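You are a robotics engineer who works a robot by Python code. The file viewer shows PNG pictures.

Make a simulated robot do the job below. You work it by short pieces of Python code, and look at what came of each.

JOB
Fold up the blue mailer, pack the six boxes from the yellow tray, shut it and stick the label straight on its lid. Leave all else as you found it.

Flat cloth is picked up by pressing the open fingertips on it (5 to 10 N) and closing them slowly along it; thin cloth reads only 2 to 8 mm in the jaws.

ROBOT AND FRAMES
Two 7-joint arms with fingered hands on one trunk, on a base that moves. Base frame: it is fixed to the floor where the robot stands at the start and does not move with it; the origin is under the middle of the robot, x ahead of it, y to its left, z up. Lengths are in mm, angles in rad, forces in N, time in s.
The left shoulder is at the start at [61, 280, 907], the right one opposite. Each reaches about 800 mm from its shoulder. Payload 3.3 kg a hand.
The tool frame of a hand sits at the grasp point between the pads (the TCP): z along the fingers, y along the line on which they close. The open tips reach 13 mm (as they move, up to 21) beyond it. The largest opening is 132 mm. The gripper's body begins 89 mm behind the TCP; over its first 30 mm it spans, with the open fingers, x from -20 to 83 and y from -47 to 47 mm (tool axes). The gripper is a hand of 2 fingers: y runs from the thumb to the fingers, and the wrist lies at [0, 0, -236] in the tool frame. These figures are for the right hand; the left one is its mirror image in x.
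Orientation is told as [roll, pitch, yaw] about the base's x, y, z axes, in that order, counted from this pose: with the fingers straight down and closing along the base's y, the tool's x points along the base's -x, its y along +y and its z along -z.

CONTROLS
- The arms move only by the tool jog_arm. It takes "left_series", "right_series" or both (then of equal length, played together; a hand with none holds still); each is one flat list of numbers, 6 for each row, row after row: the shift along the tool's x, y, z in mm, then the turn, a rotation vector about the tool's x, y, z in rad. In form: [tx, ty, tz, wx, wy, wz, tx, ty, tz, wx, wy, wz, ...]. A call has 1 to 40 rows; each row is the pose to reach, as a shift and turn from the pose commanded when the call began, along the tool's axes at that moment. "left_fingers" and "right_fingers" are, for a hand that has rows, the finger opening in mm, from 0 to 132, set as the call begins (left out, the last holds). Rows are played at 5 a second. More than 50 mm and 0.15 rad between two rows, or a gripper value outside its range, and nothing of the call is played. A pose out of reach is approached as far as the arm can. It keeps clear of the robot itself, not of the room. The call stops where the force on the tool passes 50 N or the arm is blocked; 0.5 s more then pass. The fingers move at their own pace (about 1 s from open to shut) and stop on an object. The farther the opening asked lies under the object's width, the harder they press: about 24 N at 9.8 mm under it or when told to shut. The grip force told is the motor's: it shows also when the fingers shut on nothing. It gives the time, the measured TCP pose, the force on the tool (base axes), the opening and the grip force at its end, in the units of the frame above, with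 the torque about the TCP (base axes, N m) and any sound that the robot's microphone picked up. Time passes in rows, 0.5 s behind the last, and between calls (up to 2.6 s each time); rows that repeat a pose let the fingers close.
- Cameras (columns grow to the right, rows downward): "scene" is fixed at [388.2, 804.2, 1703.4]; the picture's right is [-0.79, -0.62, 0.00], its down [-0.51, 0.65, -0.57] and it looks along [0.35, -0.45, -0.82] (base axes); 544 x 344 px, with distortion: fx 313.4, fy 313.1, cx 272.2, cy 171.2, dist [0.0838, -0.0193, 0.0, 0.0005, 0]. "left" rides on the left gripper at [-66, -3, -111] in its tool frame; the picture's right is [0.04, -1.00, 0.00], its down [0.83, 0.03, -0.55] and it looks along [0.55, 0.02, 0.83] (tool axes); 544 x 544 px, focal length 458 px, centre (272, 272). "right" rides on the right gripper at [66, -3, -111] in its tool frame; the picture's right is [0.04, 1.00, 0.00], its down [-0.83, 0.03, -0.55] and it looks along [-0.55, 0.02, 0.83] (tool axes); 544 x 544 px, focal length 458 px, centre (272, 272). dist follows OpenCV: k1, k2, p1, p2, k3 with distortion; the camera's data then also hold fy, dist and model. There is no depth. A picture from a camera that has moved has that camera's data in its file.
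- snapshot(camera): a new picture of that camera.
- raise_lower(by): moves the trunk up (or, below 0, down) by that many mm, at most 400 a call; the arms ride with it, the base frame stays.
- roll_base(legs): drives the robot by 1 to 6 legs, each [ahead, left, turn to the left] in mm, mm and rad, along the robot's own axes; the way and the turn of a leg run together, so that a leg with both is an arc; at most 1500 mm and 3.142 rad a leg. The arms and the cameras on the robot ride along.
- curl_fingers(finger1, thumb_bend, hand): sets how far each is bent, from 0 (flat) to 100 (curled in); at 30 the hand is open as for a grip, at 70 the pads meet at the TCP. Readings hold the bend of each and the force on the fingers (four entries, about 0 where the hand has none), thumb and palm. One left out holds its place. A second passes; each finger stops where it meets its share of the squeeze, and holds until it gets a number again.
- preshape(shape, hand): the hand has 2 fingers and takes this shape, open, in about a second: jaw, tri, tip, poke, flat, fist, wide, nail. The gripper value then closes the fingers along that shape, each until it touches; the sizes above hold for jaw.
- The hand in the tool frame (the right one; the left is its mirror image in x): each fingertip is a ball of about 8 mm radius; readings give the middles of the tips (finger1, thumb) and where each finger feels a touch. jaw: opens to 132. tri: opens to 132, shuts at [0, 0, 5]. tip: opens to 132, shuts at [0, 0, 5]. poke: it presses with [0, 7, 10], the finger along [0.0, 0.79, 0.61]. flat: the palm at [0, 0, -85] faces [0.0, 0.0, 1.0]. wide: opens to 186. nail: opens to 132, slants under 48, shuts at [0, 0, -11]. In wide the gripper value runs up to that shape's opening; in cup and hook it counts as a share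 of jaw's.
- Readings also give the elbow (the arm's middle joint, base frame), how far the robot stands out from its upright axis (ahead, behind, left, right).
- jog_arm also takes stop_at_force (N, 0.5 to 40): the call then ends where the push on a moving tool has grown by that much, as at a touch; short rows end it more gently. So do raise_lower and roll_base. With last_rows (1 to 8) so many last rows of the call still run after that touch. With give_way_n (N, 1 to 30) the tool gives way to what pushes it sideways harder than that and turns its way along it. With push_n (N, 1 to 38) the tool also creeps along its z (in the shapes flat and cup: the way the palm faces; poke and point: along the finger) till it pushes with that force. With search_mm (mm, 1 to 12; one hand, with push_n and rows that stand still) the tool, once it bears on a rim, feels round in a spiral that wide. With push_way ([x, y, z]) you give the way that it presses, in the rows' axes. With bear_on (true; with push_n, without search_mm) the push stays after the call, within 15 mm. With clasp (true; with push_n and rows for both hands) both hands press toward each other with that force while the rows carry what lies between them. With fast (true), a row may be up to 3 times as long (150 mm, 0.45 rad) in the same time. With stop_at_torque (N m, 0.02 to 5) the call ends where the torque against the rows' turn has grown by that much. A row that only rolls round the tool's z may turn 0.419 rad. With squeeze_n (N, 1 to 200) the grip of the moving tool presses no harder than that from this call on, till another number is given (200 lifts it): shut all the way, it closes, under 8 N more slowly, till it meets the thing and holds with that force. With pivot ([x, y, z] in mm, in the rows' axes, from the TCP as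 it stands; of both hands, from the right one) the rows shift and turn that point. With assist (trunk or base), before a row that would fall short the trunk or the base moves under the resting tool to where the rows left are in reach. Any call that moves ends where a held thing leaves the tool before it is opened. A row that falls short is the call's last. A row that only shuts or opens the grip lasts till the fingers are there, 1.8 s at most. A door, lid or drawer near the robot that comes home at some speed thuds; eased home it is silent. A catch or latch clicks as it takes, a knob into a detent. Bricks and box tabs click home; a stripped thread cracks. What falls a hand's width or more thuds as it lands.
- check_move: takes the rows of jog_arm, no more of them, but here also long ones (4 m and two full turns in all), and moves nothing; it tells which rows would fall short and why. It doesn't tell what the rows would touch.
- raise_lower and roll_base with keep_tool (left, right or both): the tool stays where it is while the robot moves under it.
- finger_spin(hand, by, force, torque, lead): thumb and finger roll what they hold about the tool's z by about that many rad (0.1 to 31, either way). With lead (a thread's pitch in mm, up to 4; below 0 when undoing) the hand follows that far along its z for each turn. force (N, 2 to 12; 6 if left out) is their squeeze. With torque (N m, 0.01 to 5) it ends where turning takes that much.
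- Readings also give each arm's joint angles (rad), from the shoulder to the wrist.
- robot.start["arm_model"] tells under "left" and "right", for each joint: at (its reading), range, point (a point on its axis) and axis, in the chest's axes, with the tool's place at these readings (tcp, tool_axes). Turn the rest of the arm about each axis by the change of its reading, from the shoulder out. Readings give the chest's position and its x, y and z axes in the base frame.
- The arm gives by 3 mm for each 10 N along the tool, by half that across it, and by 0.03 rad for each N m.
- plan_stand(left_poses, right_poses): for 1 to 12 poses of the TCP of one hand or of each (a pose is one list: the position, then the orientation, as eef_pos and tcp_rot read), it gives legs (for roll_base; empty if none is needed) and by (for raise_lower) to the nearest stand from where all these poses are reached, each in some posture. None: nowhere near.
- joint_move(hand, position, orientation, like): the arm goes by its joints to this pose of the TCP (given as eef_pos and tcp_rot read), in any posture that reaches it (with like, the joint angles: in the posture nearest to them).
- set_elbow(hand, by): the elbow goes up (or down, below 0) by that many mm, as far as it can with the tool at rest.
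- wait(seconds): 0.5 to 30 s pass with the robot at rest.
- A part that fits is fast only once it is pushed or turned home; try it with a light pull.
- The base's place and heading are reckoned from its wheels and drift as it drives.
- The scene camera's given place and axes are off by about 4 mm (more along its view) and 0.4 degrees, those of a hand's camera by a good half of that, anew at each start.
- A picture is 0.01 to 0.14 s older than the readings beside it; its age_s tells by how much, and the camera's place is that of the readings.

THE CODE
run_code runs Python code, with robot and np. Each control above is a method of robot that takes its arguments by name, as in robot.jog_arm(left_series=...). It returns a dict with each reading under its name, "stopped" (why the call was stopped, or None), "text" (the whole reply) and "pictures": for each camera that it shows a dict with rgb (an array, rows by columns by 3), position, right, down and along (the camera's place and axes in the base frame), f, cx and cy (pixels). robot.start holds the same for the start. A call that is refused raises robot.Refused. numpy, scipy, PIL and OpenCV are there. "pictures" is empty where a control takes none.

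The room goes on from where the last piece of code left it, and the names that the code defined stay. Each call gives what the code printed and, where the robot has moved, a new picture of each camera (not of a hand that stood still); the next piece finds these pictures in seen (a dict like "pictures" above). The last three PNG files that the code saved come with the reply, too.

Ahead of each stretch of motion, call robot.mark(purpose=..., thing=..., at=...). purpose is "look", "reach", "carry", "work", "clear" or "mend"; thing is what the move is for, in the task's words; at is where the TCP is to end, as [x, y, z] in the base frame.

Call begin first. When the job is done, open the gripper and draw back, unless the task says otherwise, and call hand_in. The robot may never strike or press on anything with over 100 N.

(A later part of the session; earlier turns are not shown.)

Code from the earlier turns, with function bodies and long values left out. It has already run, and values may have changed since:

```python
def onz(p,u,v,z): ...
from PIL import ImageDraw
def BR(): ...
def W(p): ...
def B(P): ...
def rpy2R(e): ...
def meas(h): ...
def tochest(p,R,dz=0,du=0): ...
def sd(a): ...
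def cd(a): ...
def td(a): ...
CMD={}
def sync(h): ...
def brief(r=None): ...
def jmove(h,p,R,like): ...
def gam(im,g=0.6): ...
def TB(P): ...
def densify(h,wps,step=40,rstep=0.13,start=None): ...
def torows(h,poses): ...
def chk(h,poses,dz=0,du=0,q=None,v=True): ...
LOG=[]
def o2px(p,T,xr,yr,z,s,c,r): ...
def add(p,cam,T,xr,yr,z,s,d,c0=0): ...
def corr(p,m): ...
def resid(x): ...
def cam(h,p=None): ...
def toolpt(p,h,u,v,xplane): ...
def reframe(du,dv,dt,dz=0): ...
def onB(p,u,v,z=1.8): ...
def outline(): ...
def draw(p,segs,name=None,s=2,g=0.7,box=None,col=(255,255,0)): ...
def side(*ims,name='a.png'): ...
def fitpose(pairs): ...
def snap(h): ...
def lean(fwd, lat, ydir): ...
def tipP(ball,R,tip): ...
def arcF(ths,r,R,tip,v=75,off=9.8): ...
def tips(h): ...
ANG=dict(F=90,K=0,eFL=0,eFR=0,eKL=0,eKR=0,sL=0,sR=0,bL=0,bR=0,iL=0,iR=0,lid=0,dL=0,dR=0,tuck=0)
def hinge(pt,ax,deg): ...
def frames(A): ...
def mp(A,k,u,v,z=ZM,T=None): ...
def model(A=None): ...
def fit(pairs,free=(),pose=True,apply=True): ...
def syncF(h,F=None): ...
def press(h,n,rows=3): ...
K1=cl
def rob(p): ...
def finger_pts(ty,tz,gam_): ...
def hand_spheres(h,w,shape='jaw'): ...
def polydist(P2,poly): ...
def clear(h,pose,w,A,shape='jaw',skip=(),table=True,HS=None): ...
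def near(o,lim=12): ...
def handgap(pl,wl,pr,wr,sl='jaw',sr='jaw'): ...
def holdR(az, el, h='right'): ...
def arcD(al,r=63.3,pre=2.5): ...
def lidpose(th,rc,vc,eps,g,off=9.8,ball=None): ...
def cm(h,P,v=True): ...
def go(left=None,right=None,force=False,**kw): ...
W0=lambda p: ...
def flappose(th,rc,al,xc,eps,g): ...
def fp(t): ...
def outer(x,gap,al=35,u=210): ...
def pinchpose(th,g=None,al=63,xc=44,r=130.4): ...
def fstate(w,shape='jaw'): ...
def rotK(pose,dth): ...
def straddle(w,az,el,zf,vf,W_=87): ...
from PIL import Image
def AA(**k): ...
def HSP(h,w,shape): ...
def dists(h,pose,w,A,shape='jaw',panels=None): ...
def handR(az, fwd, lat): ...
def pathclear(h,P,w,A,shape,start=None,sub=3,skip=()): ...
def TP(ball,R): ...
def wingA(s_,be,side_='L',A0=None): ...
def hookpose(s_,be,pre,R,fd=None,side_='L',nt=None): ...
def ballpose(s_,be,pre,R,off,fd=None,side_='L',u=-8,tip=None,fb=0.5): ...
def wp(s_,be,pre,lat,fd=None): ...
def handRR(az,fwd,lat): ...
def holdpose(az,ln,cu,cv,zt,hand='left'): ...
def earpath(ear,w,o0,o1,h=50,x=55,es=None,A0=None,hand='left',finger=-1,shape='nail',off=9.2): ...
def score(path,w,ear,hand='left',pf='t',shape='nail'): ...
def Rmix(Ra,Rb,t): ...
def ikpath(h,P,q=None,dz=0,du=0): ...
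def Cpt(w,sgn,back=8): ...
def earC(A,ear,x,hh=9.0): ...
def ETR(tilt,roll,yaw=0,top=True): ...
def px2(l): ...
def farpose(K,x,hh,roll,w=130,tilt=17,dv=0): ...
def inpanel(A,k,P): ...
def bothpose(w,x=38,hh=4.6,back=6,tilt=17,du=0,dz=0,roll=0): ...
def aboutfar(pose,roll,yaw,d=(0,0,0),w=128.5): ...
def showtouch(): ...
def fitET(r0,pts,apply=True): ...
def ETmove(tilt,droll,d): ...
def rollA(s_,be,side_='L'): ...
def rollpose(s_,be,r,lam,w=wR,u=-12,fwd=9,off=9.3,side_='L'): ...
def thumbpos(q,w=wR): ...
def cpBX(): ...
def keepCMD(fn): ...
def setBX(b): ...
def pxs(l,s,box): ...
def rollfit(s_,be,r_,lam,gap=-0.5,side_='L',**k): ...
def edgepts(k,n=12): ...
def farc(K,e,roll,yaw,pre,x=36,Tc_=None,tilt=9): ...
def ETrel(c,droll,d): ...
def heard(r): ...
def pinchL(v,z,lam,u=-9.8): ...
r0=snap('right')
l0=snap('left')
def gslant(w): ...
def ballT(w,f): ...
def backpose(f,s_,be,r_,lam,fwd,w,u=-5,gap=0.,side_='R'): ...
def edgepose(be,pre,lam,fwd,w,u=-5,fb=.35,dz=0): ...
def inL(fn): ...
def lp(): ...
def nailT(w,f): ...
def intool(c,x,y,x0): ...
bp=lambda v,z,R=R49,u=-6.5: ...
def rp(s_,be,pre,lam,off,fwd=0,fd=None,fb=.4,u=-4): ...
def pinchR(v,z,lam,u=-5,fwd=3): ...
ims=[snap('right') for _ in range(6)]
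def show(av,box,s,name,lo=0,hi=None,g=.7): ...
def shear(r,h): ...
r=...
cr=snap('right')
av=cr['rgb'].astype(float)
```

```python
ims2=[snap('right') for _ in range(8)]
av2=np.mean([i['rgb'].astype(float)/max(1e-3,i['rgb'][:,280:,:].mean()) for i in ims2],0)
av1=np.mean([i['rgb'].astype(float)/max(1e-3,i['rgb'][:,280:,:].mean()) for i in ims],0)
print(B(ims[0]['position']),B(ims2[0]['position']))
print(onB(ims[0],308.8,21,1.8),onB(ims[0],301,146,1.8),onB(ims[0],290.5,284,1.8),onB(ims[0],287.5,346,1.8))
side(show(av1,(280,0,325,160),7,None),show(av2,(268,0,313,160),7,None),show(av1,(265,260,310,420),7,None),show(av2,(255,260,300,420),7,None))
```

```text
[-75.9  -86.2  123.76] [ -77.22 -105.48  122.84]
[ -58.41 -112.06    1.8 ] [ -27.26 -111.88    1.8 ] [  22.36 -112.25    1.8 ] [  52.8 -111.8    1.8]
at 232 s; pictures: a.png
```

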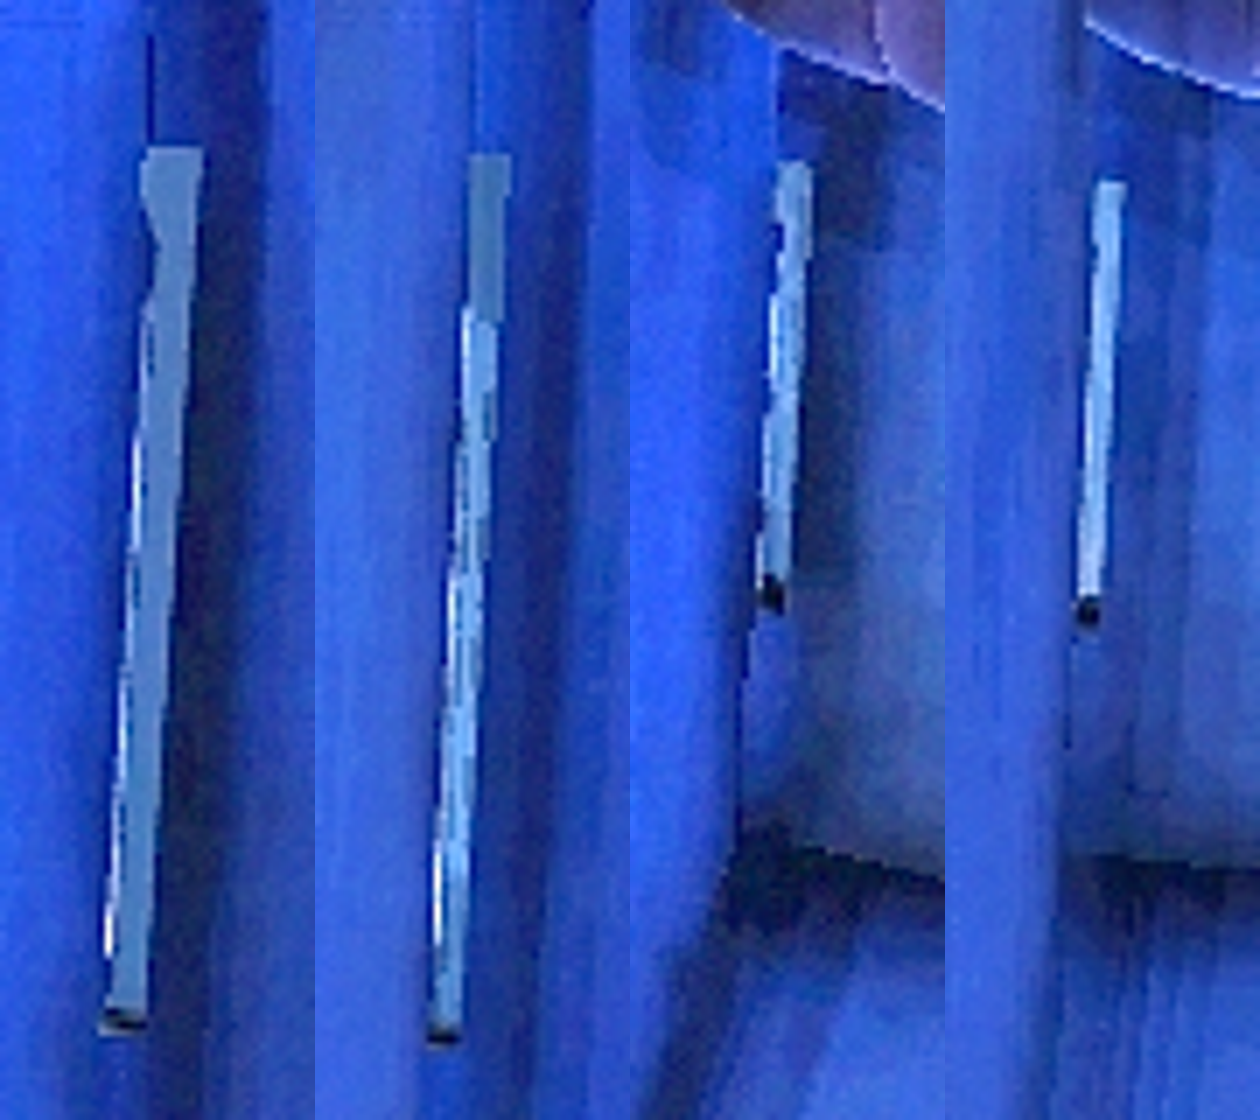

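```python
r=go(right=[pinchR(114,1.8,-8,u=-5),pinchR(113.7,0.5,-9,u=-5),pinchR(113.5,-0.8,-10,u=-5),pinchR(113.5,-1.5,-11,u=-5),pinchR(113.5,-1.5,-11,u=-5)],squeeze_n=15)
print(heard(r),'tips',tips('right')); shear(r,'right')
cr=snap('right'); av=cr['rgb'].astype(float)
side(draw(cr,[],s=2,g=.4))
```

```text
!! right off target by [-1.4   1.99  8.9 ]
left  p [-26.25 224.01 134.2 ] z [0.15, -0.13, -0.98] y [-0.02, -0.99, 0.12] F [0.  0.  0.2] w 89.8 g 0.1 ff [0.0, 0.0, 0.0, 0.0, 0.0, 0.1]
      q [1.94, 0.83, -2.12, 2.31, -1.03, -0.11, 1.19] tips [[0.3, 52.9, 4.9], [0.9, -54.3, 4.7]] jaw [43.0, 43.0]
right p [  -6.65 -110.56   12.3 ] z [0.05, -0.16, -0.98] y [0.01, 0.99, -0.16] F [ 1.21  1.01 19.6 ] w 17.1 g 15.4 ff [16.8, 0.0, 0.1, 0.0, 15.7, 0.0]
      q [1.48, -0.19, -2.05, 1.66, -1.29, -0.12, 2.06] tips [[0.0, 4.3, -1.5], [-0.4, -16.1, 3.2]] jaw [73.0, 65.0]
t 233.7 stopped None ['right_touch: [[-0.5, 0.3, 1.4], [-1.0, -9.0, 2.2]]', "right joints allow a turn about the tool's z of: [1.047, -1.745]"]
[] tips [array([  -6.69, -106.07,   13.07]), array([  -6.26, -126.97,   11.81])]
r 233.7 lam -9 F [ 1.2  1.  19.6] Mu(in+) -0.09 Mv -0.00 gap 9.3 dz -0.8 balls gap 20.9 dz 1.3 ff 16.8 15.7
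at 234 s; pictures: scene, right, a.png
```

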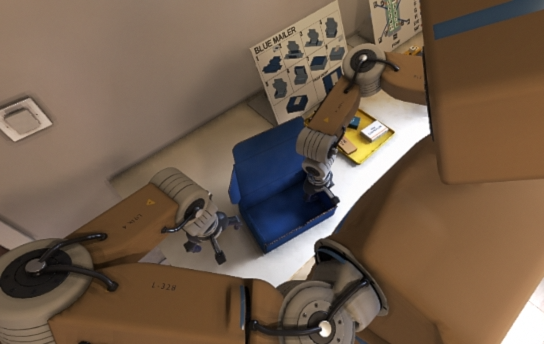

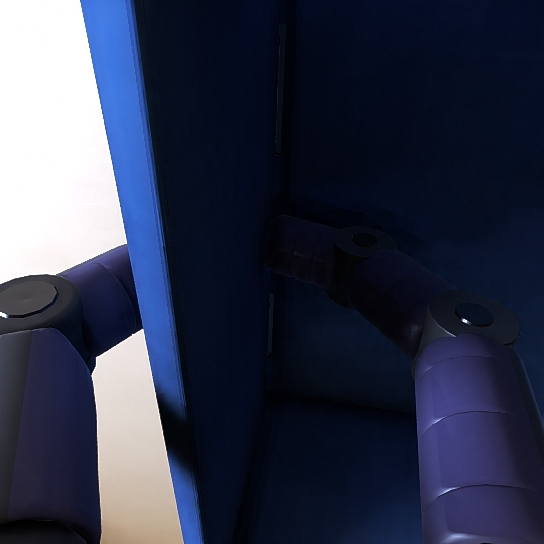

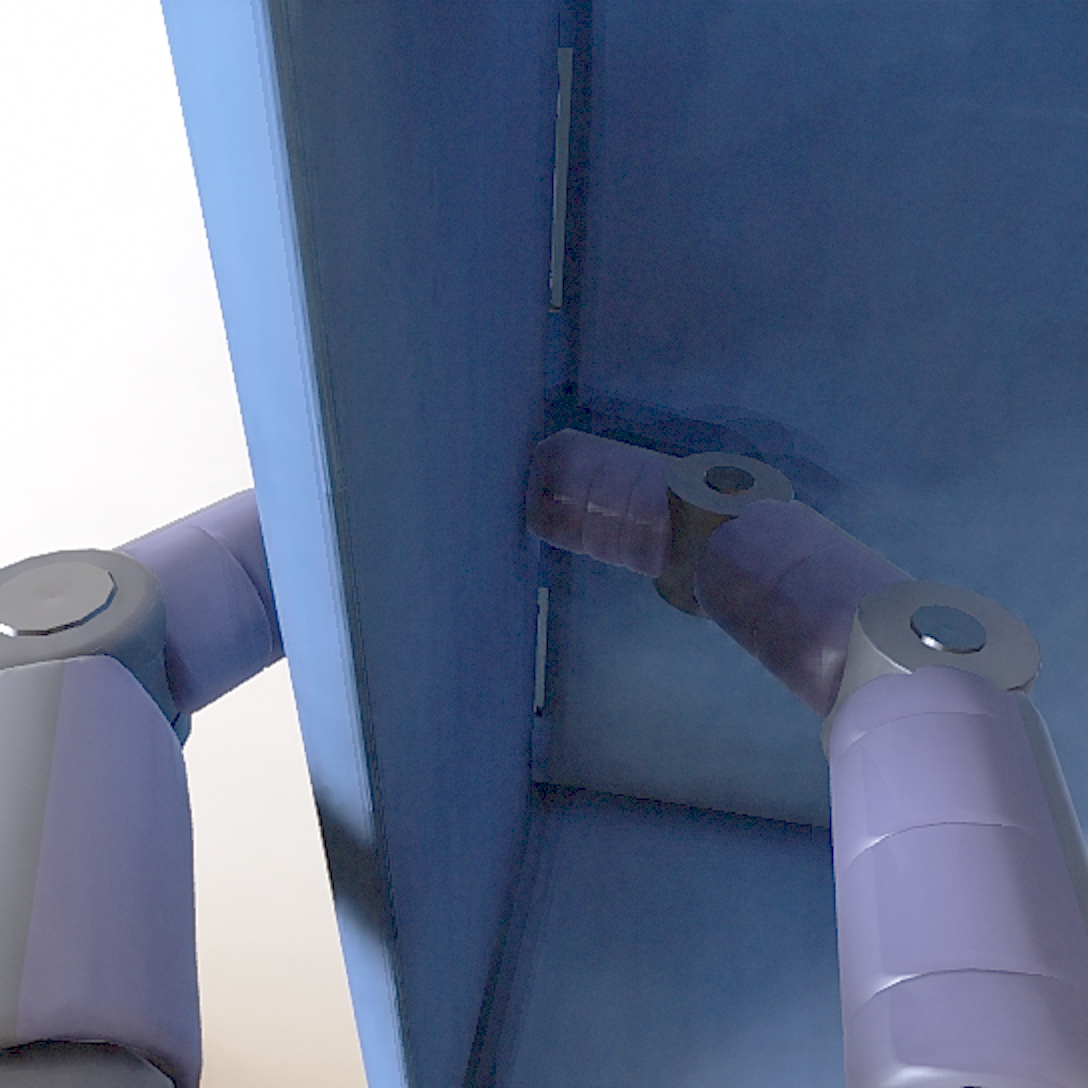

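```python
ims3=[snap('right') for _ in range(10)]
av3=np.mean([i['rgb'].astype(float)/max(1e-3,i['rgb'][:,280:,:].mean()) for i in ims3],0)
print(B(ims3[0]['position']))
side(show(av1,(280,0,325,160),7,None),show(av3,(258,0,303,160),7,None),show(av1,(265,260,310,420),7,None),show(av3,(248,270,293,430),7,None))
show(av3,(150,300,420,544),4,'b.png',hi=2.2)
cl=snap('left'); sc=snap('scene'); draw(sc,[],'s.png',s=8,box=(235,140,355,260),g=.5)
```

```text
[-76.46 -96.21 117.05]
at 234 s; pictures: a.png, b.png, s.png
```

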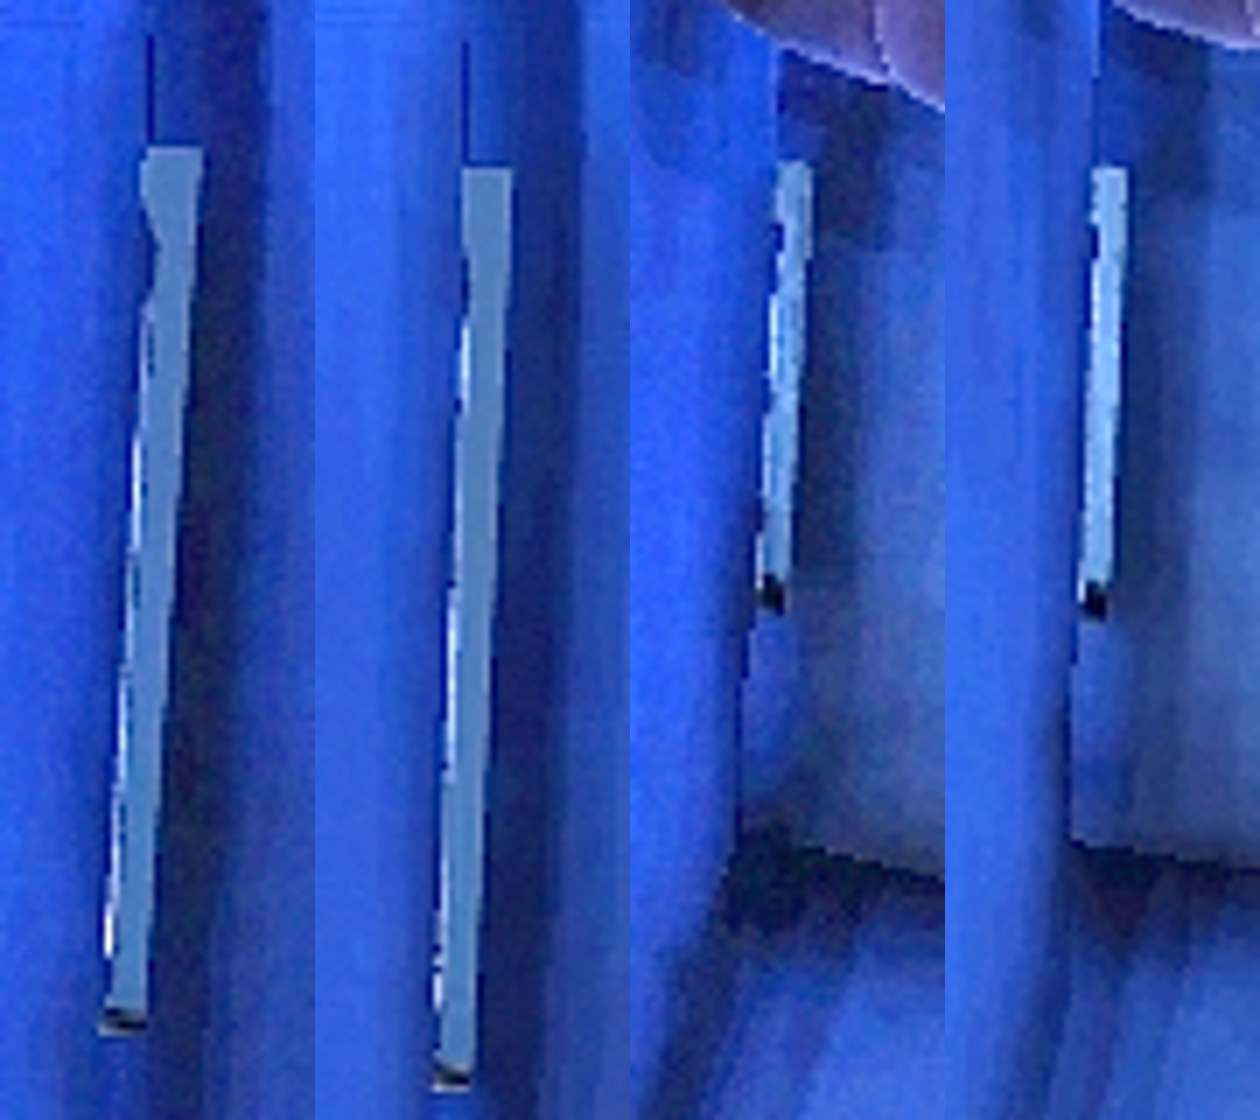

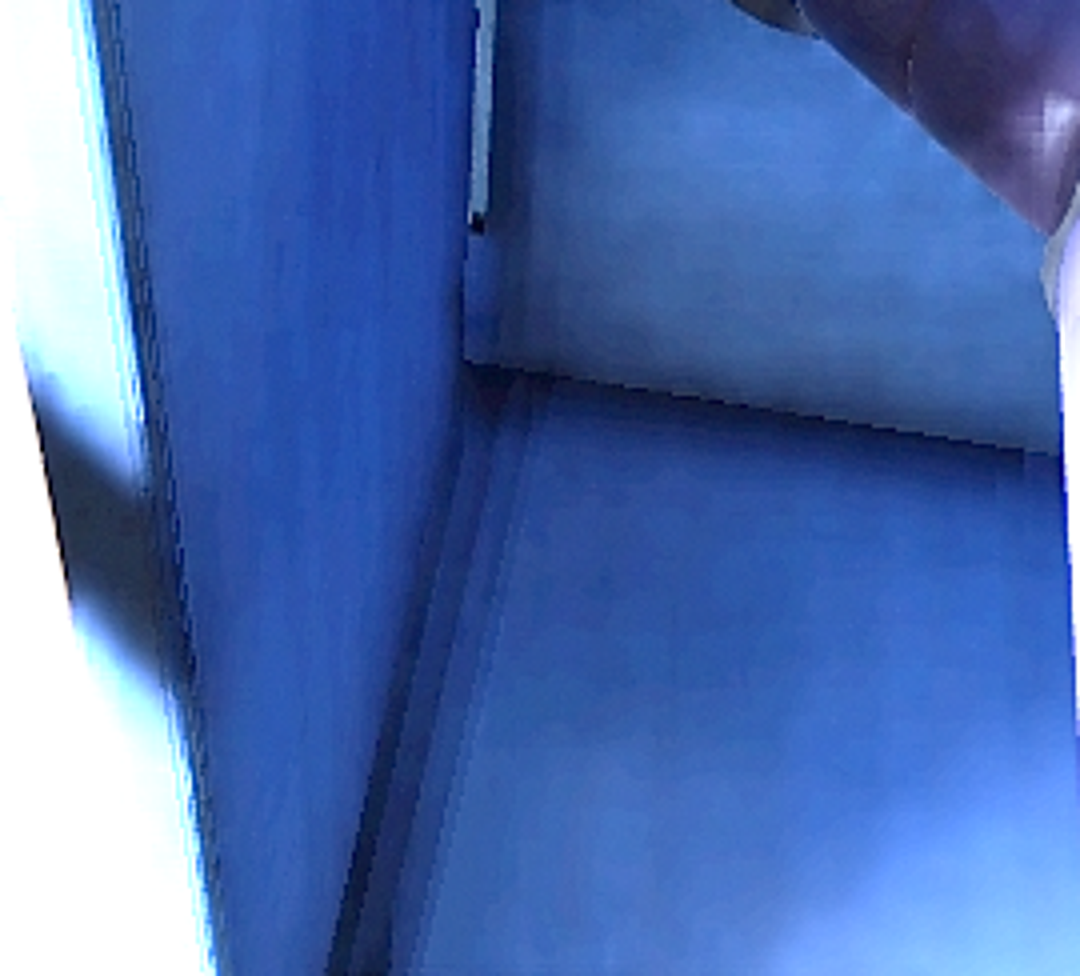

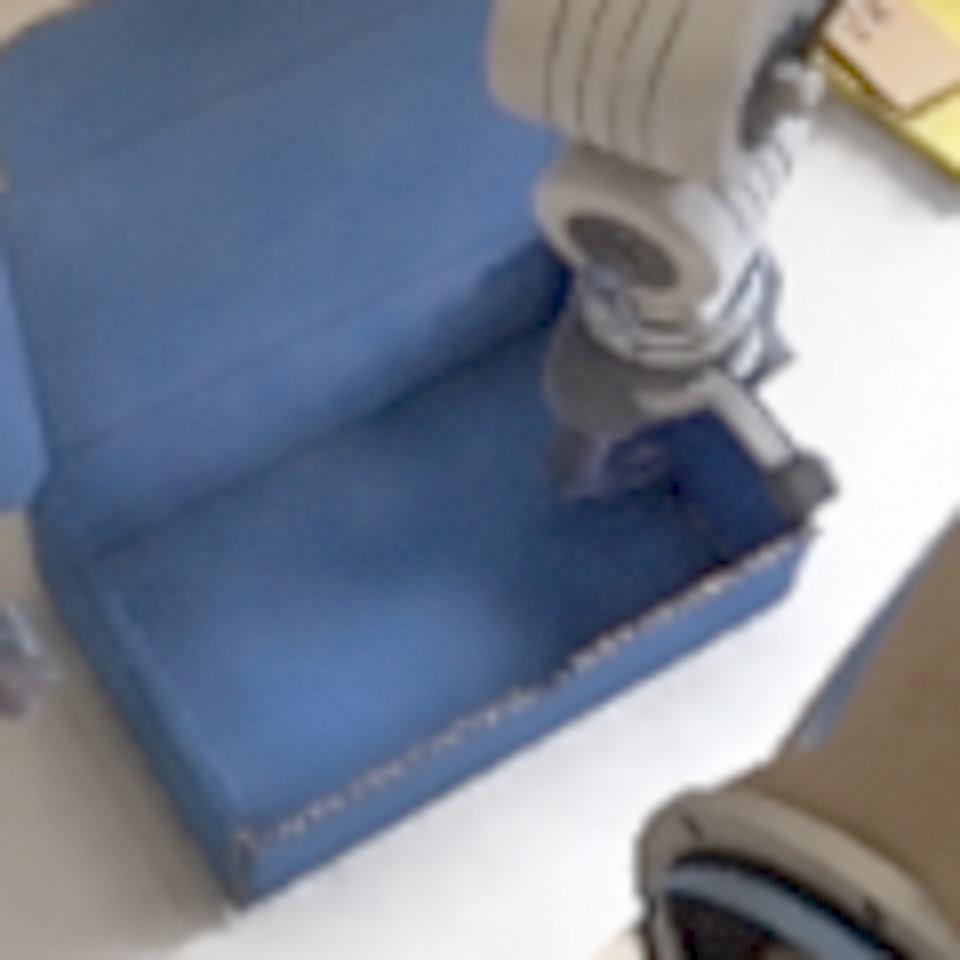

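```python
found=[]
def walk(n,o,d=0):
    if isinstance(o,dict):
        if 'rgb' in o and 'position' in o: found.append((n,o)); return
        if d<3:
            for k,v in list(o.items()): walk(n+'.'+str(k),v,d+1)
    elif isinstance(o,(list,tuple)) and d<3 and len(o)<200:
        for i,v in enumerate(o): walk(n+'[%d]'%i,v,d+1)
for n,o in list(globals().items()):
    if not n.startswith('_') and n not in('found','ims','ims2','ims3'): walk(n,o)
seenid=set(); F2=[]
for n,o in found:
    key=(o['rgb'].shape,tuple(np.round(o['position'],0)))
    if o['rgb'].shape[0]==544 and key not in seenid: seenid.add(key); F2.append((n,o))
print([(n,np.round(o['position']).tolist()) for n,o in F2])
th=[Image.fromarray(o['rgb']).resize((272,272)) for n,o in F2]
sheet=Image.new('RGB',(272*6,272*((len(th)+5)//6)))
for i,t in enumerate(th):
    ImageDraw.Draw(t).text((3,3),str(i)+' '+F2[i][0][:25],fill=(255,0,0)); sheet.paste(t,(272*(i%6),272*(i//6)))
sheet.save('a.png')
```

```text
[('seen.right', [518.0, 362.0, 939.0]), ('seen.left', [614.0, 686.0, 1054.0]), ('R0', [212.0, 54.0, 1097.0]), ('L0', [446.0, 417.0, 1096.0]), ('L2', [777.0, 791.0, 1455.0]), ('R3', [634.0, 272.0, 974.0]), ('L3', [527.0, 634.0, 997.0]), ('R4', [639.0, 302.0, 900.0]), ('obs[0][0]', [437.0, 481.0, 1477.0]), ('cl', [615.0, 684.0, 1056.0]), ('cr', [521.0, 361.0, 939.0]), ('KEEP[0]', [623.0, 638.0, 991.0]), ('KEEP[1]', [611.0, 310.0, 901.0]), ('K1', [554.0, 657.0, 955.0]), ('K2[0]', [699.0, 623.0, 1049.0]), ('K2[1]', [487.0, 287.0, 974.0]), ('l', [744.0, 658.0, 1018.0]), ('l0', [572.0, 534.0, 950.0]), ('l1', [537.0, 583.0, 979.0]), ('r0', [550.0, 234.0, 979.0]), ('prs[0][0]', [543.0, 234.0, 977.0]), ('r1', [501.0, 425.0, 1002.0]), ('rr.pictures.right', [551.0, 269.0, 997.0])]
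at 234 s; pictures: a.png
```

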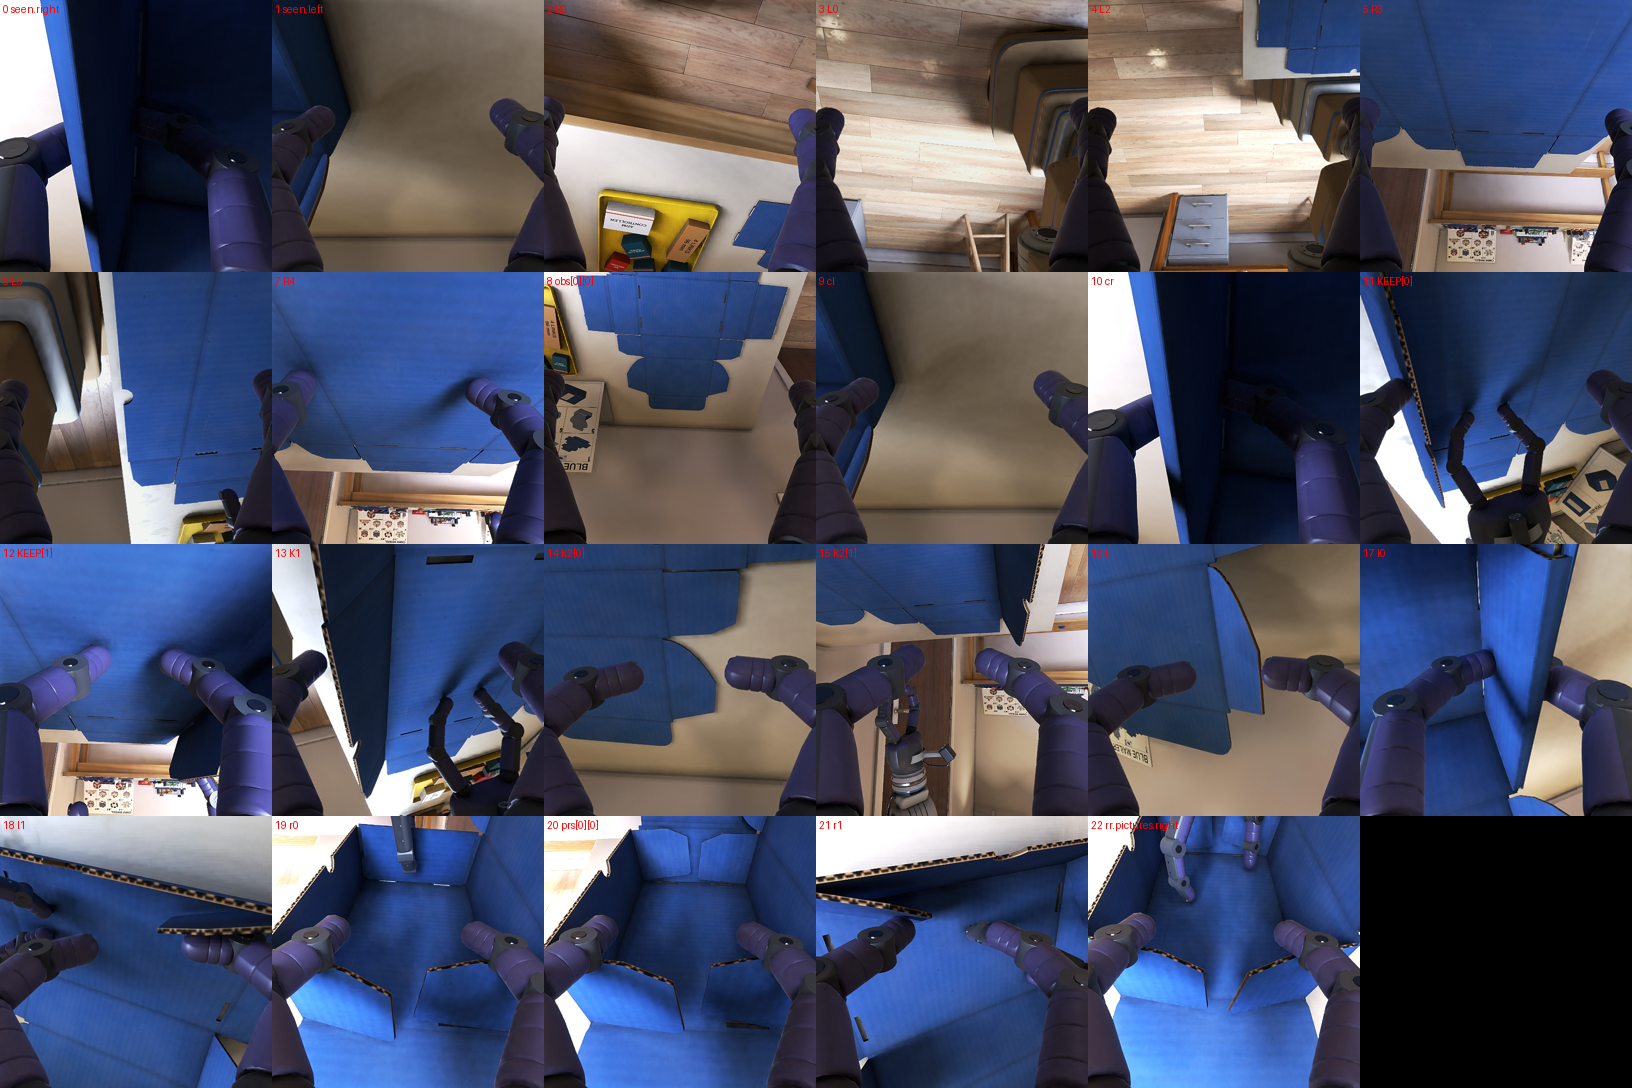

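```python
f=lambda o:o['rgb'].astype(float)
side(show(f(K1),(290,5,410,55),8,None,hi=120),show(f(F2[18][1]),(410,350,490,430),6,None,hi=160))
side(show(f(l0),(215,0,260,160),7,None,hi=200),show(f(l0),(215,220,260,380),7,None,hi=200),show(f(r0),(170,100,400,160),4,None,hi=230),name='b.png')
for p in [(310,27),(403,21),(402,35),(307,41)]: print(onz(K1,*p,823.5))
print(B(l0['position']))
```

```text
[598.27 588.98 823.5 ]
[628.9  582.78 823.5 ]
[629.06 578.35 823.5 ]
[597.07 585.11 823.5 ]
[-92.    84.15 128.05]
at 234 s; pictures: a.png, b.png
```

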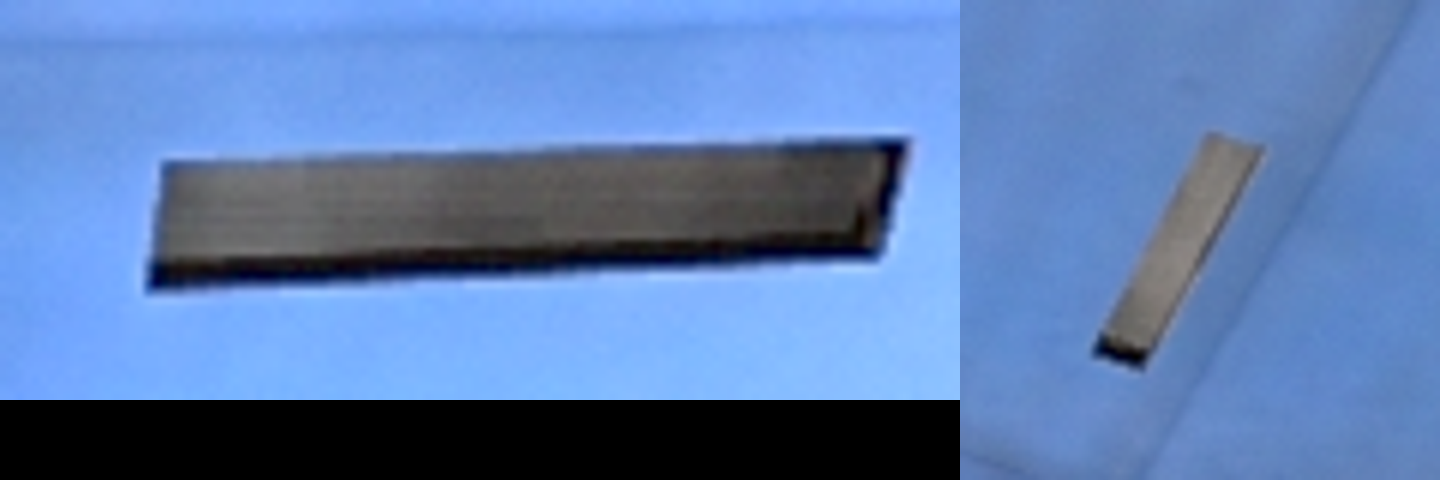

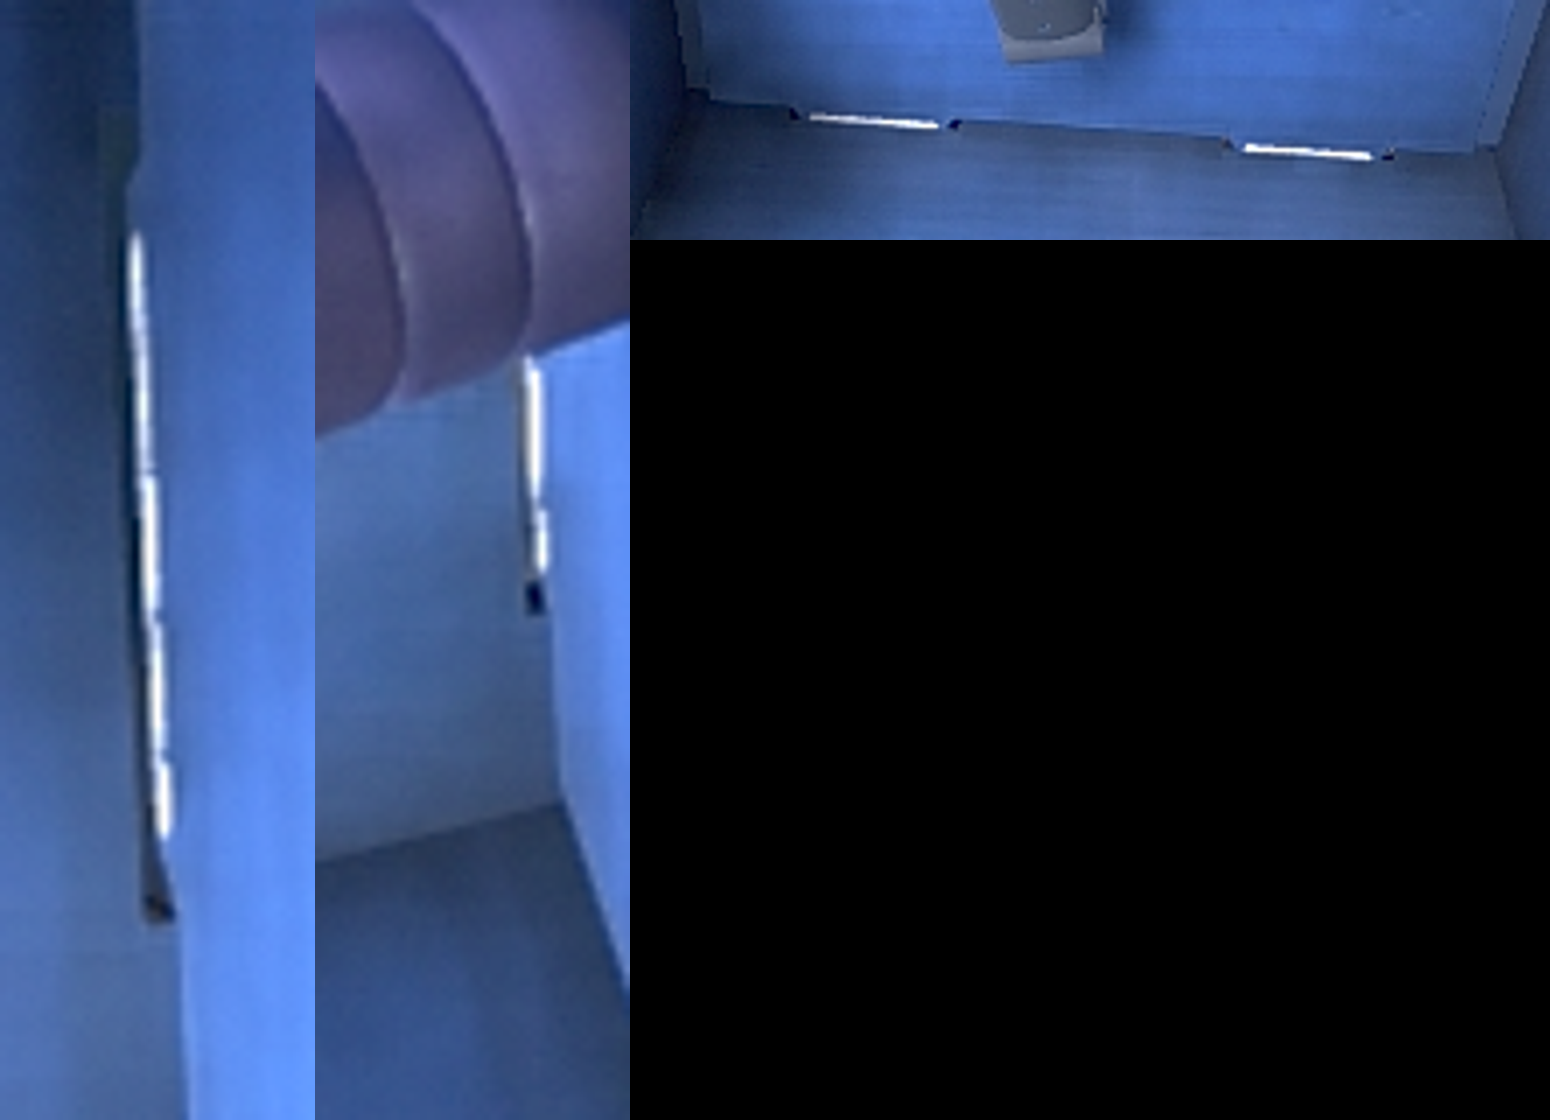

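```python
ANG.update(sR=90,bR=80,iR=100,F=87,K=85)
# box pose from the slots seen by the right camera
c3=ims3[0]
pts=[((258+198/7,168/7),(-55.8,-111.65)),((258+157/7,1085/7),(-24.4,-111.65)),((248+182/7,270+168/7),(24.4,-111.65)),((248+163/7,270+620/7),(55.8,-111.65))]
for px,m in pts: print(onB(c3,px[0]-.5,px[1]-.5,1.8),m)
print(onB(c3,150+465/4,300+362/4,1.8),onB(c3,150+1000/4,300+448/4,1.8))
wP=22
def leftpress(u,v,z,lat,fwd,f='i'):
    R=handR(0,fwd,-lat); return (np.array([u,v,z])-R@nailT(wP,f),R)
print(handR(0,0,-45)[:,2])
for lamR in(-9,0,8):
    qr=pinchR(116,12,lamR,u=-5)
    for lat in(35,45,55):
        for fwd in(5,12):
            for u in(45,55):
                q=leftpress(u,-115,77,lat,fwd)
                print(lamR,lat,fwd,u,handgap(q,wP,qr,10),near(clear('left',q,wP,ANG,skip=('iR','sR','eKR')),14),ikpath('left',densify('left',[q]))[:2])
```

```text
[ -59.12 -112.2     1.8 ] (-55.8, -111.65)
[ -28.05 -112.2     1.8 ] (-24.4, -111.65)
[  20.13 -112.28    1.8 ] (24.4, -111.65)
[  51.26 -112.22    1.8 ] (55.8, -111.65)
[  70.31 -113.46    1.8 ] [ 70.42 -61.33   1.8 ]
[ 0.   -0.71 -0.71]
-9 35 5 45 (-4.3, 'fprox', 'lamp') {'lid': (8.1, 'lamp'), 'tuck': (11.2, 'wrist')} (0.27, 0.0)
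-9 35 5 55 (3.6, 'palm', 'wrist') {'lid': (-1.9, 'lamp'), 'tuck': (1.3, 'wrist')} (0.28, 0.0)
-9 35 12 45 (-12.5, 'fprox', 'lamp') {} (0.26, 0.0)
-9 35 12 55 (-5.7, 'palm', 'wrist') {'lid': (9.7, 'lamp')} (0.26, 0.0)
-9 45 5 45 (-3.7, 'fprox', 'lamp') {'lid': (5.3, 'lamp'), 'tuck': (5.9, 'wrist'), 'dL': (12.6, 'wrist')} (0.28, 0.0)
-9 45 5 55 (6.1, 'fprox', 'lamp') {'lid': (-4.6, 'lamp'), 'tuck': (-4.0, 'wrist'), 'dL': (6.7, 'wrist')} (0.28, 0.0)
-9 45 12 45 (-10.7, 'fprox', 'lamp') {} (0.26, 0.0)
-9 45 12 55 (-1.0, 'fprox', 'lamp') {'lid': (5.1, 'lamp'), 'K': (12.6, 'tmid')} (0.27, 0.0)
-9 55 5 45 (-0.8, 'fmid', 'lamp') {'dL': (-19.5, 'wrist'), 'lid': (-0.2, 'wrist'), 'tuck': (3.2, 'wrist')} (0.28, 0.0)
-9 55 5 55 (8.6, 'fmid', 'lamp') {'dL': (-25.2, 'wrist'), 'lid': (-10.2, 'wrist'), 'tuck': (-6.4, 'wrist'), 'K': (13.0, 'tmid')} (0.29, 0.0)
-9 55 12 45 (-5.6, 'fmid', 'lamp') {'dL': (-9.5, 'wrist'), 'lid': (9.8, 'lamp')} (0.27, 0.0)
-9 55 12 55 (3.5, 'fmid', 'lamp') {'dL': (-15.3, 'wrist'), 'lid': (-0.1, 'lamp'), 'tuck': (9.2, 'wrist'), 'K': (9.9, 'tmid')} (0.28, 0.0)
0 35 5 45 (-0.8, 'fmid', 'lamp') {'lid': (8.1, 'lamp'), 'tuck': (11.2, 'wrist')} (0.27, 0.0)
0 35 5 55 (8.5, 'fmid', 'lamp') {'lid': (-1.9, 'lamp'), 'tuck': (1.3, 'wrist')} (0.28, 0.0)
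0 35 12 45 (-6.3, 'fmid', 'lamp') {} (0.26, 0.0)
0 35 12 55 (1.6, 'fprox', 'lamp') {'lid': (9.7, 'lamp')} (0.26, 0.0)
0 45 5 45 (3.1, 'fmid', 'lamp') {'lid': (5.3, 'lamp'), 'tuck': (5.9, 'wrist'), 'dL': (12.6, 'wrist')} (0.28, 0.0)
0 45 5 55 (11.5, 'fmid', 'lamp') {'lid': (-4.6, 'lamp'), 'tuck': (-4.0, 'wrist'), 'dL': (6.7, 'wrist')} (0.28, 0.0)
0 45 12 45 (-0.6, 'fmid', 'lamp') {} (0.26, 0.0)
0 45 12 55 (7.0, 'fmid', 'lamp') {'lid': (5.1, 'lamp'), 'K': (12.6, 'tmid')} (0.27, 0.0)
0 55 5 45 (8.2, 'fmid', 'lamp') {'dL': (-19.5, 'wrist'), 'lid': (-0.2, 'wrist'), 'tuck': (3.2, 'wrist')} (0.28, 0.0)
0 55 5 55 (15.7, 'fmid', 'lamp') {'dL': (-25.2, 'wrist'), 'lid': (-10.2, 'wrist'), 'tuck': (-6.4, 'wrist'), 'K': (13.0, 'tmid')} (0.29, 0.0)
0 55 12 45 (5.6, 'fmid', 'lamp') {'dL': (-9.5, 'wrist'), 'lid': (9.8, 'lamp')} (0.27, 0.0)
0 55 12 55 (12.2, 'fmid', 'lamp') {'dL': (-15.3, 'wrist'), 'lid': (-0.1, 'lamp'), 'tuck': (9.2, 'wrist'), 'K': (9.9, 'tmid')} (0.28, 0.0)
8 35 5 45 (7.9, 'fmid', 'lamp') {'lid': (8.1, 'lamp'), 'tuck': (11.2, 'wrist')} (0.27, 0.0)
8 35 5 55 (15.1, 'fmid', 'lamp') {'lid': (-1.9, 'lamp'), 'tuck': (1.3, 'wrist')} (0.28, 0.0)
8 35 12 45 (4.6, 'fmid', 'lamp') {} (0.26, 0.0)
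8 35 12 55 (11.1, 'fmid', 'lamp') {'lid': (9.7, 'lamp')} (0.26, 0.0)
8 45 5 45 (13.1, 'fmid', 'lamp') {'lid': (5.3, 'lamp'), 'tuck': (5.9, 'wrist'), 'dL': (12.6, 'wrist')} (0.28, 0.0)
8 45 5 55 (19.6, 'fmid', 'lamp') {'lid': (-4.6, 'lamp'), 'tuck': (-4.0, 'wrist'), 'dL': (6.7, 'wrist')} (0.28, 0.0)
8 45 12 45 (10.8, 'fmid', 'lamp') {} (0.26, 0.0)
8 45 12 55 (16.6, 'fmid', 'lamp') {'lid': (5.1, 'lamp'), 'K': (12.6, 'tmid')} (0.27, 0.0)
8 55 5 45 (17.7, 'fmid', 'lamp') {'dL': (-19.5, 'wrist'), 'lid': (-0.2, 'wrist'), 'tuck': (3.2, 'wrist')} (0.28, 0.0)
8 55 5 55 (23.7, 'fmid', 'lamp') {'dL': (-25.2, 'wrist'), 'lid': (-10.2, 'wrist'), 'tuck': (-6.4, 'wrist'), 'K': (13.0, 'tmid')} (0.29, 0.0)
8 55 12 45 (16.1, 'fmid', 'lamp') {'dL': (-9.5, 'wrist'), 'lid': (9.8, 'lamp')} (0.27, 0.0)
8 55 12 55 (21.6, 'fmid', 'lamp') {'dL': (-15.3, 'wrist'), 'lid': (-0.1, 'lamp'), 'tuck': (9.2, 'wrist'), 'K': (9.9, 'tmid')} (0.28, 0.0)
at 234 s; pictures: none, as the robot has not moved
```

```python
reframe(-4.1,-0.55,0); BXR=cpBX()
ti=tips('right'); mid=(ti[0]+ti[1])/2; p,R=meas('right'); midT=R.T@(mid-p); print(mid,midT)
def leanpose(fwd,lam,z=13.5):
    R=handRR(0,fwd,-lam); return (np.array([mid[0],mid[1],z])-R@midT,R)
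for lam in(-6,0,6):
    P=densify('right',[leanpose(10,lam),leanpose(42,lam)],rstep=.1)
    print(lam,ikpath('right',P)[:2]); cm('right',P)
    for f_ in(28,32,36,40): print('  ',f_,near(clear('right',leanpose(f_,lam),8,ANG,skip=('base','eFR','eKR')),14))
S,nm=hand_spheres('right',8)
```

```text
[  -2.37 -115.97   12.44] [-0.2  -5.9   0.85]
-6 (0.0, 39.8)
check right : right hand would fall short: row 5, 6, 7, 8 (row 5: the arm would meet the robot's body; short by 1.0 mm and 0.122 rad; another posture of the arm reaches the last pose; with assist the robot looks for a place from which the rows are in reach)
   28 {'sR': (-5.8, 'ttip'), 'iR': (-0.4, 'ttip'), 'table': (0.3, 'ftip')}
   32 {'sR': (-5.8, 'ttip'), 'iR': (-0.4, 'ttip'), 'table': (0.5, 'ftip')}
   36 {'sR': (-5.8, 'ttip'), 'iR': (-0.4, 'ttip'), 'table': (0.8, 'ftip'), 'F': (8.6, 'palm')}
   40 {'sR': (-5.8, 'ttip'), 'iR': (-0.8, 'palm'), 'table': (1.1, 'ftip'), 'F': (1.9, 'palm')}
0 (0.0, 36.3)
check right : right hand would fall short: row 6, 7, 8, 9 (row 6: the arm would meet the robot's body; short by 0.0 mm and 0.07 rad; another posture of the arm reaches the last pose; with assist the robot looks for a place from which the rows are in reach)
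   28 {'sR': (-6.1, 'ttip'), 'iR': (-0.7, 'ttip'), 'table': (1.7, 'ftip')}
   32 {'sR': (-6.1, 'ttip'), 'iR': (-0.7, 'ttip'), 'table': (1.9, 'ftip')}
   36 {'sR': (-6.1, 'ttip'), 'iR': (-0.7, 'ttip'), 'table': (2.0, 'ftip'), 'F': (10.0, 'palm')}
   40 {'sR': (-6.1, 'ttip'), 'iR': (-1.1, 'palm'), 'table': (2.2, 'ftip'), 'F': (3.3, 'palm')}
6 (0.0, 33.3)
check right : right hand would fall short: row 8, 9, 10 (row 8: the arm would meet the robot's body; short by 1.0 mm and 0.105 rad; another posture of the arm reaches the last pose; with assist the robot looks for a place from which the rows are in reach)
   28 {'sR': (-6.5, 'ttip'), 'iR': (-1.1, 'ttip'), 'table': (1.2, 'ttip')}
   32 {'sR': (-6.5, 'ttip'), 'iR': (-1.1, 'ttip'), 'table': (1.4, 'ttip')}
   36 {'sR': (-6.5, 'ttip'), 'iR': (-1.1, 'ttip'), 'table': (1.6, 'ttip'), 'F': (10.1, 'palm')}
   40 {'sR': (-6.5, 'ttip'), 'iR': (-1.1, 'ttip'), 'table': (1.8, 'ttip'), 'F': (3.5, 'palm')}
at 234 s; pictures: scene
```

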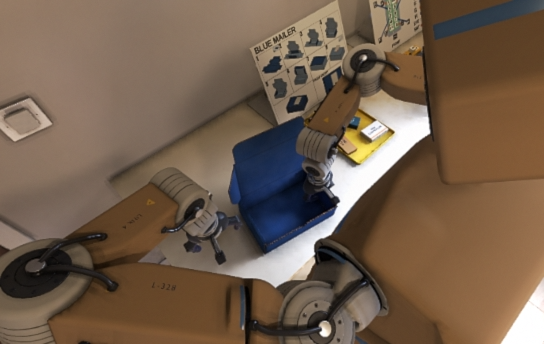

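```python
PRr=densify('right',[leanpose(8,-4,11),leanpose(16,2,12.2)],rstep=.07,step=4,start=CMD['right'])
print(len(PRr),[np.round(q[0],1).tolist() for q in PRr]); cm('right',PRr); print(ikpath('right',PRr)[:2])
qr=PRr[-1]
for lat in(30,35,40):
    for fwd in(4,8):
        for u in(30,38,45):
            q=leftpress(u,-115,77,lat,fwd); q2=leftpress(u,-110,100,lat,fwd)
            print(lat,fwd,u,handgap(q,wP,qr,10),handgap(q2,wP,qr,10)[0],near(clear('left',q,wP,ANG,skip=('sR','eKR')),16))
```

```text
6 [[-1.6, -111.3, 6.1], [-2.1, -110.7, 8.7], [-2.6, -110.0, 11.4], [-2.7, -110.1, 12.0], [-2.8, -110.1, 12.6], [-2.9, -110.1, 13.2]]
check right : every row is in reach
(0.16, 0.0)
30 4 30 (5.4, 'fmid', 'lamp') 7.3 {'iR': (1.6, 'ftip')}
30 4 38 (13.3, 'fmid', 'lamp') 15.2 {'iR': (1.6, 'ftip'), 'lid': (14.5, 'lamp')}
30 4 45 (20.3, 'fmid', 'lamp') 22.0 {'iR': (1.6, 'ftip'), 'lid': (7.5, 'lamp'), 'tuck': (9.9, 'wrist')}
30 8 30 (1.9, 'fmid', 'lamp') 5.3 {'iR': (1.5, 'ftip')}
30 8 38 (9.9, 'fmid', 'lamp') 13.1 {'iR': (1.5, 'ftip')}
30 8 45 (16.8, 'fmid', 'lamp') 20.0 {'iR': (1.5, 'ftip'), 'lid': (14.5, 'lamp')}
35 4 30 (6.1, 'fmid', 'lamp') 7.7 {'iR': (1.5, 'ftip')}
35 4 38 (13.9, 'fmid', 'lamp') 15.4 {'iR': (1.5, 'ftip'), 'lid': (13.4, 'lamp'), 'tuck': (14.8, 'wrist')}
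35 4 45 (20.7, 'fmid', 'lamp') 22.3 {'iR': (1.5, 'ftip'), 'lid': (6.5, 'lamp'), 'tuck': (7.8, 'wrist')}
35 8 30 (2.7, 'fmid', 'lamp') 5.7 {'iR': (1.4, 'ftip')}
35 8 38 (10.5, 'fmid', 'lamp') 13.4 {'iR': (1.4, 'ftip')}
35 8 45 (17.3, 'fmid', 'lamp') 20.2 {'iR': (1.4, 'ftip'), 'lid': (13.0, 'lamp')}
40 4 30 (7.2, 'fmid', 'lamp') 8.2 {'iR': (1.4, 'ftip')}
40 4 38 (14.8, 'fmid', 'lamp') 15.9 {'iR': (1.4, 'ftip'), 'lid': (12.2, 'lamp'), 'tuck': (12.5, 'wrist')}
40 4 45 (21.6, 'fmid', 'lamp') 22.7 {'iR': (1.4, 'ftip'), 'lid': (5.3, 'lamp'), 'tuck': (5.6, 'wrist')}
40 8 30 (4.2, 'fmid', 'lamp') 6.3 {'iR': (1.3, 'ftip')}
40 8 38 (11.6, 'fmid', 'lamp') 13.9 {'iR': (1.3, 'ftip')}
40 8 45 (18.3, 'fmid', 'lamp') 20.6 {'iR': (1.3, 'ftip'), 'lid': (11.3, 'lamp')}
at 234 s; pictures: scene
```

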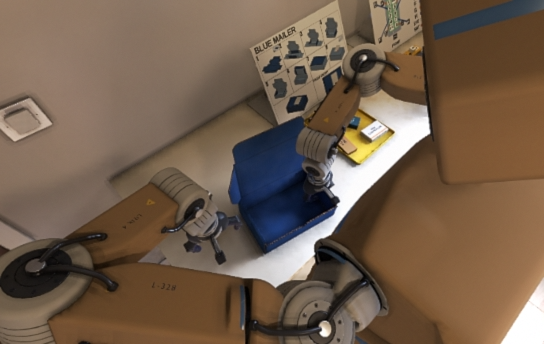

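```python
qL=leftpress(38,-110,97,35,5); pl,Rl=CMD['left']
PL=densify('left',[(np.array([-15,120,135.]),Rmix(Rl,qL[1],.3)),(np.array([0,-10,132.]),Rmix(Rl,qL[1],.75)),(qL[0]+[-4,22,12],qL[1]),qL],step=48)
print(len(PL),pathclear('left',PL,40,ANG,'jaw'),ikpath('left',PL)[:2],min(handgap(q,wP,PRr[min(i,5)],10)[0] for i,q in enumerate(PL)))
robot.mark(purpose='reach',thing='top of the right inner wall',at=W(qL[0]).tolist())
r=go(left=PL,right=PRr,lf=wP,squeeze_n=10)
print(heard(r),'tips',tips('right'),tips('left')); shear(r,'right')
cl=snap('left'); cr=snap('right'); side(draw(cl,model(),s=2,g=.6),draw(cr,[],s=1,g=.4))
```

```text
9 (17.7, ('lid', 'lamp', 8)) (0.23, 0.0) 14.5
check left : left hand would fall short: row 6, 7, 8, 9 (row 6: the arm would meet the other arm; short by 16.0 mm and 0.035 rad; the last pose is in reach with the trunk moved by 50.0 mm; with assist the robot looks for a place from which the rows are in reach)
Traceback (most recent call last):
  File "code187", line 5, in <module>
    r=go(left=PL,right=PRr,lf=wP,squeeze_n=10)
  File "code52", line 11, in go
    if P is not None and not force and not cm(h,P,False): raise RuntimeError('not in reach')
                                                          ^^^^^^^^^^^^^^^^^^^^^^^^^^^^^^^^^^
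RuntimeError: not in reach
at 234 s; pictures: scene
```

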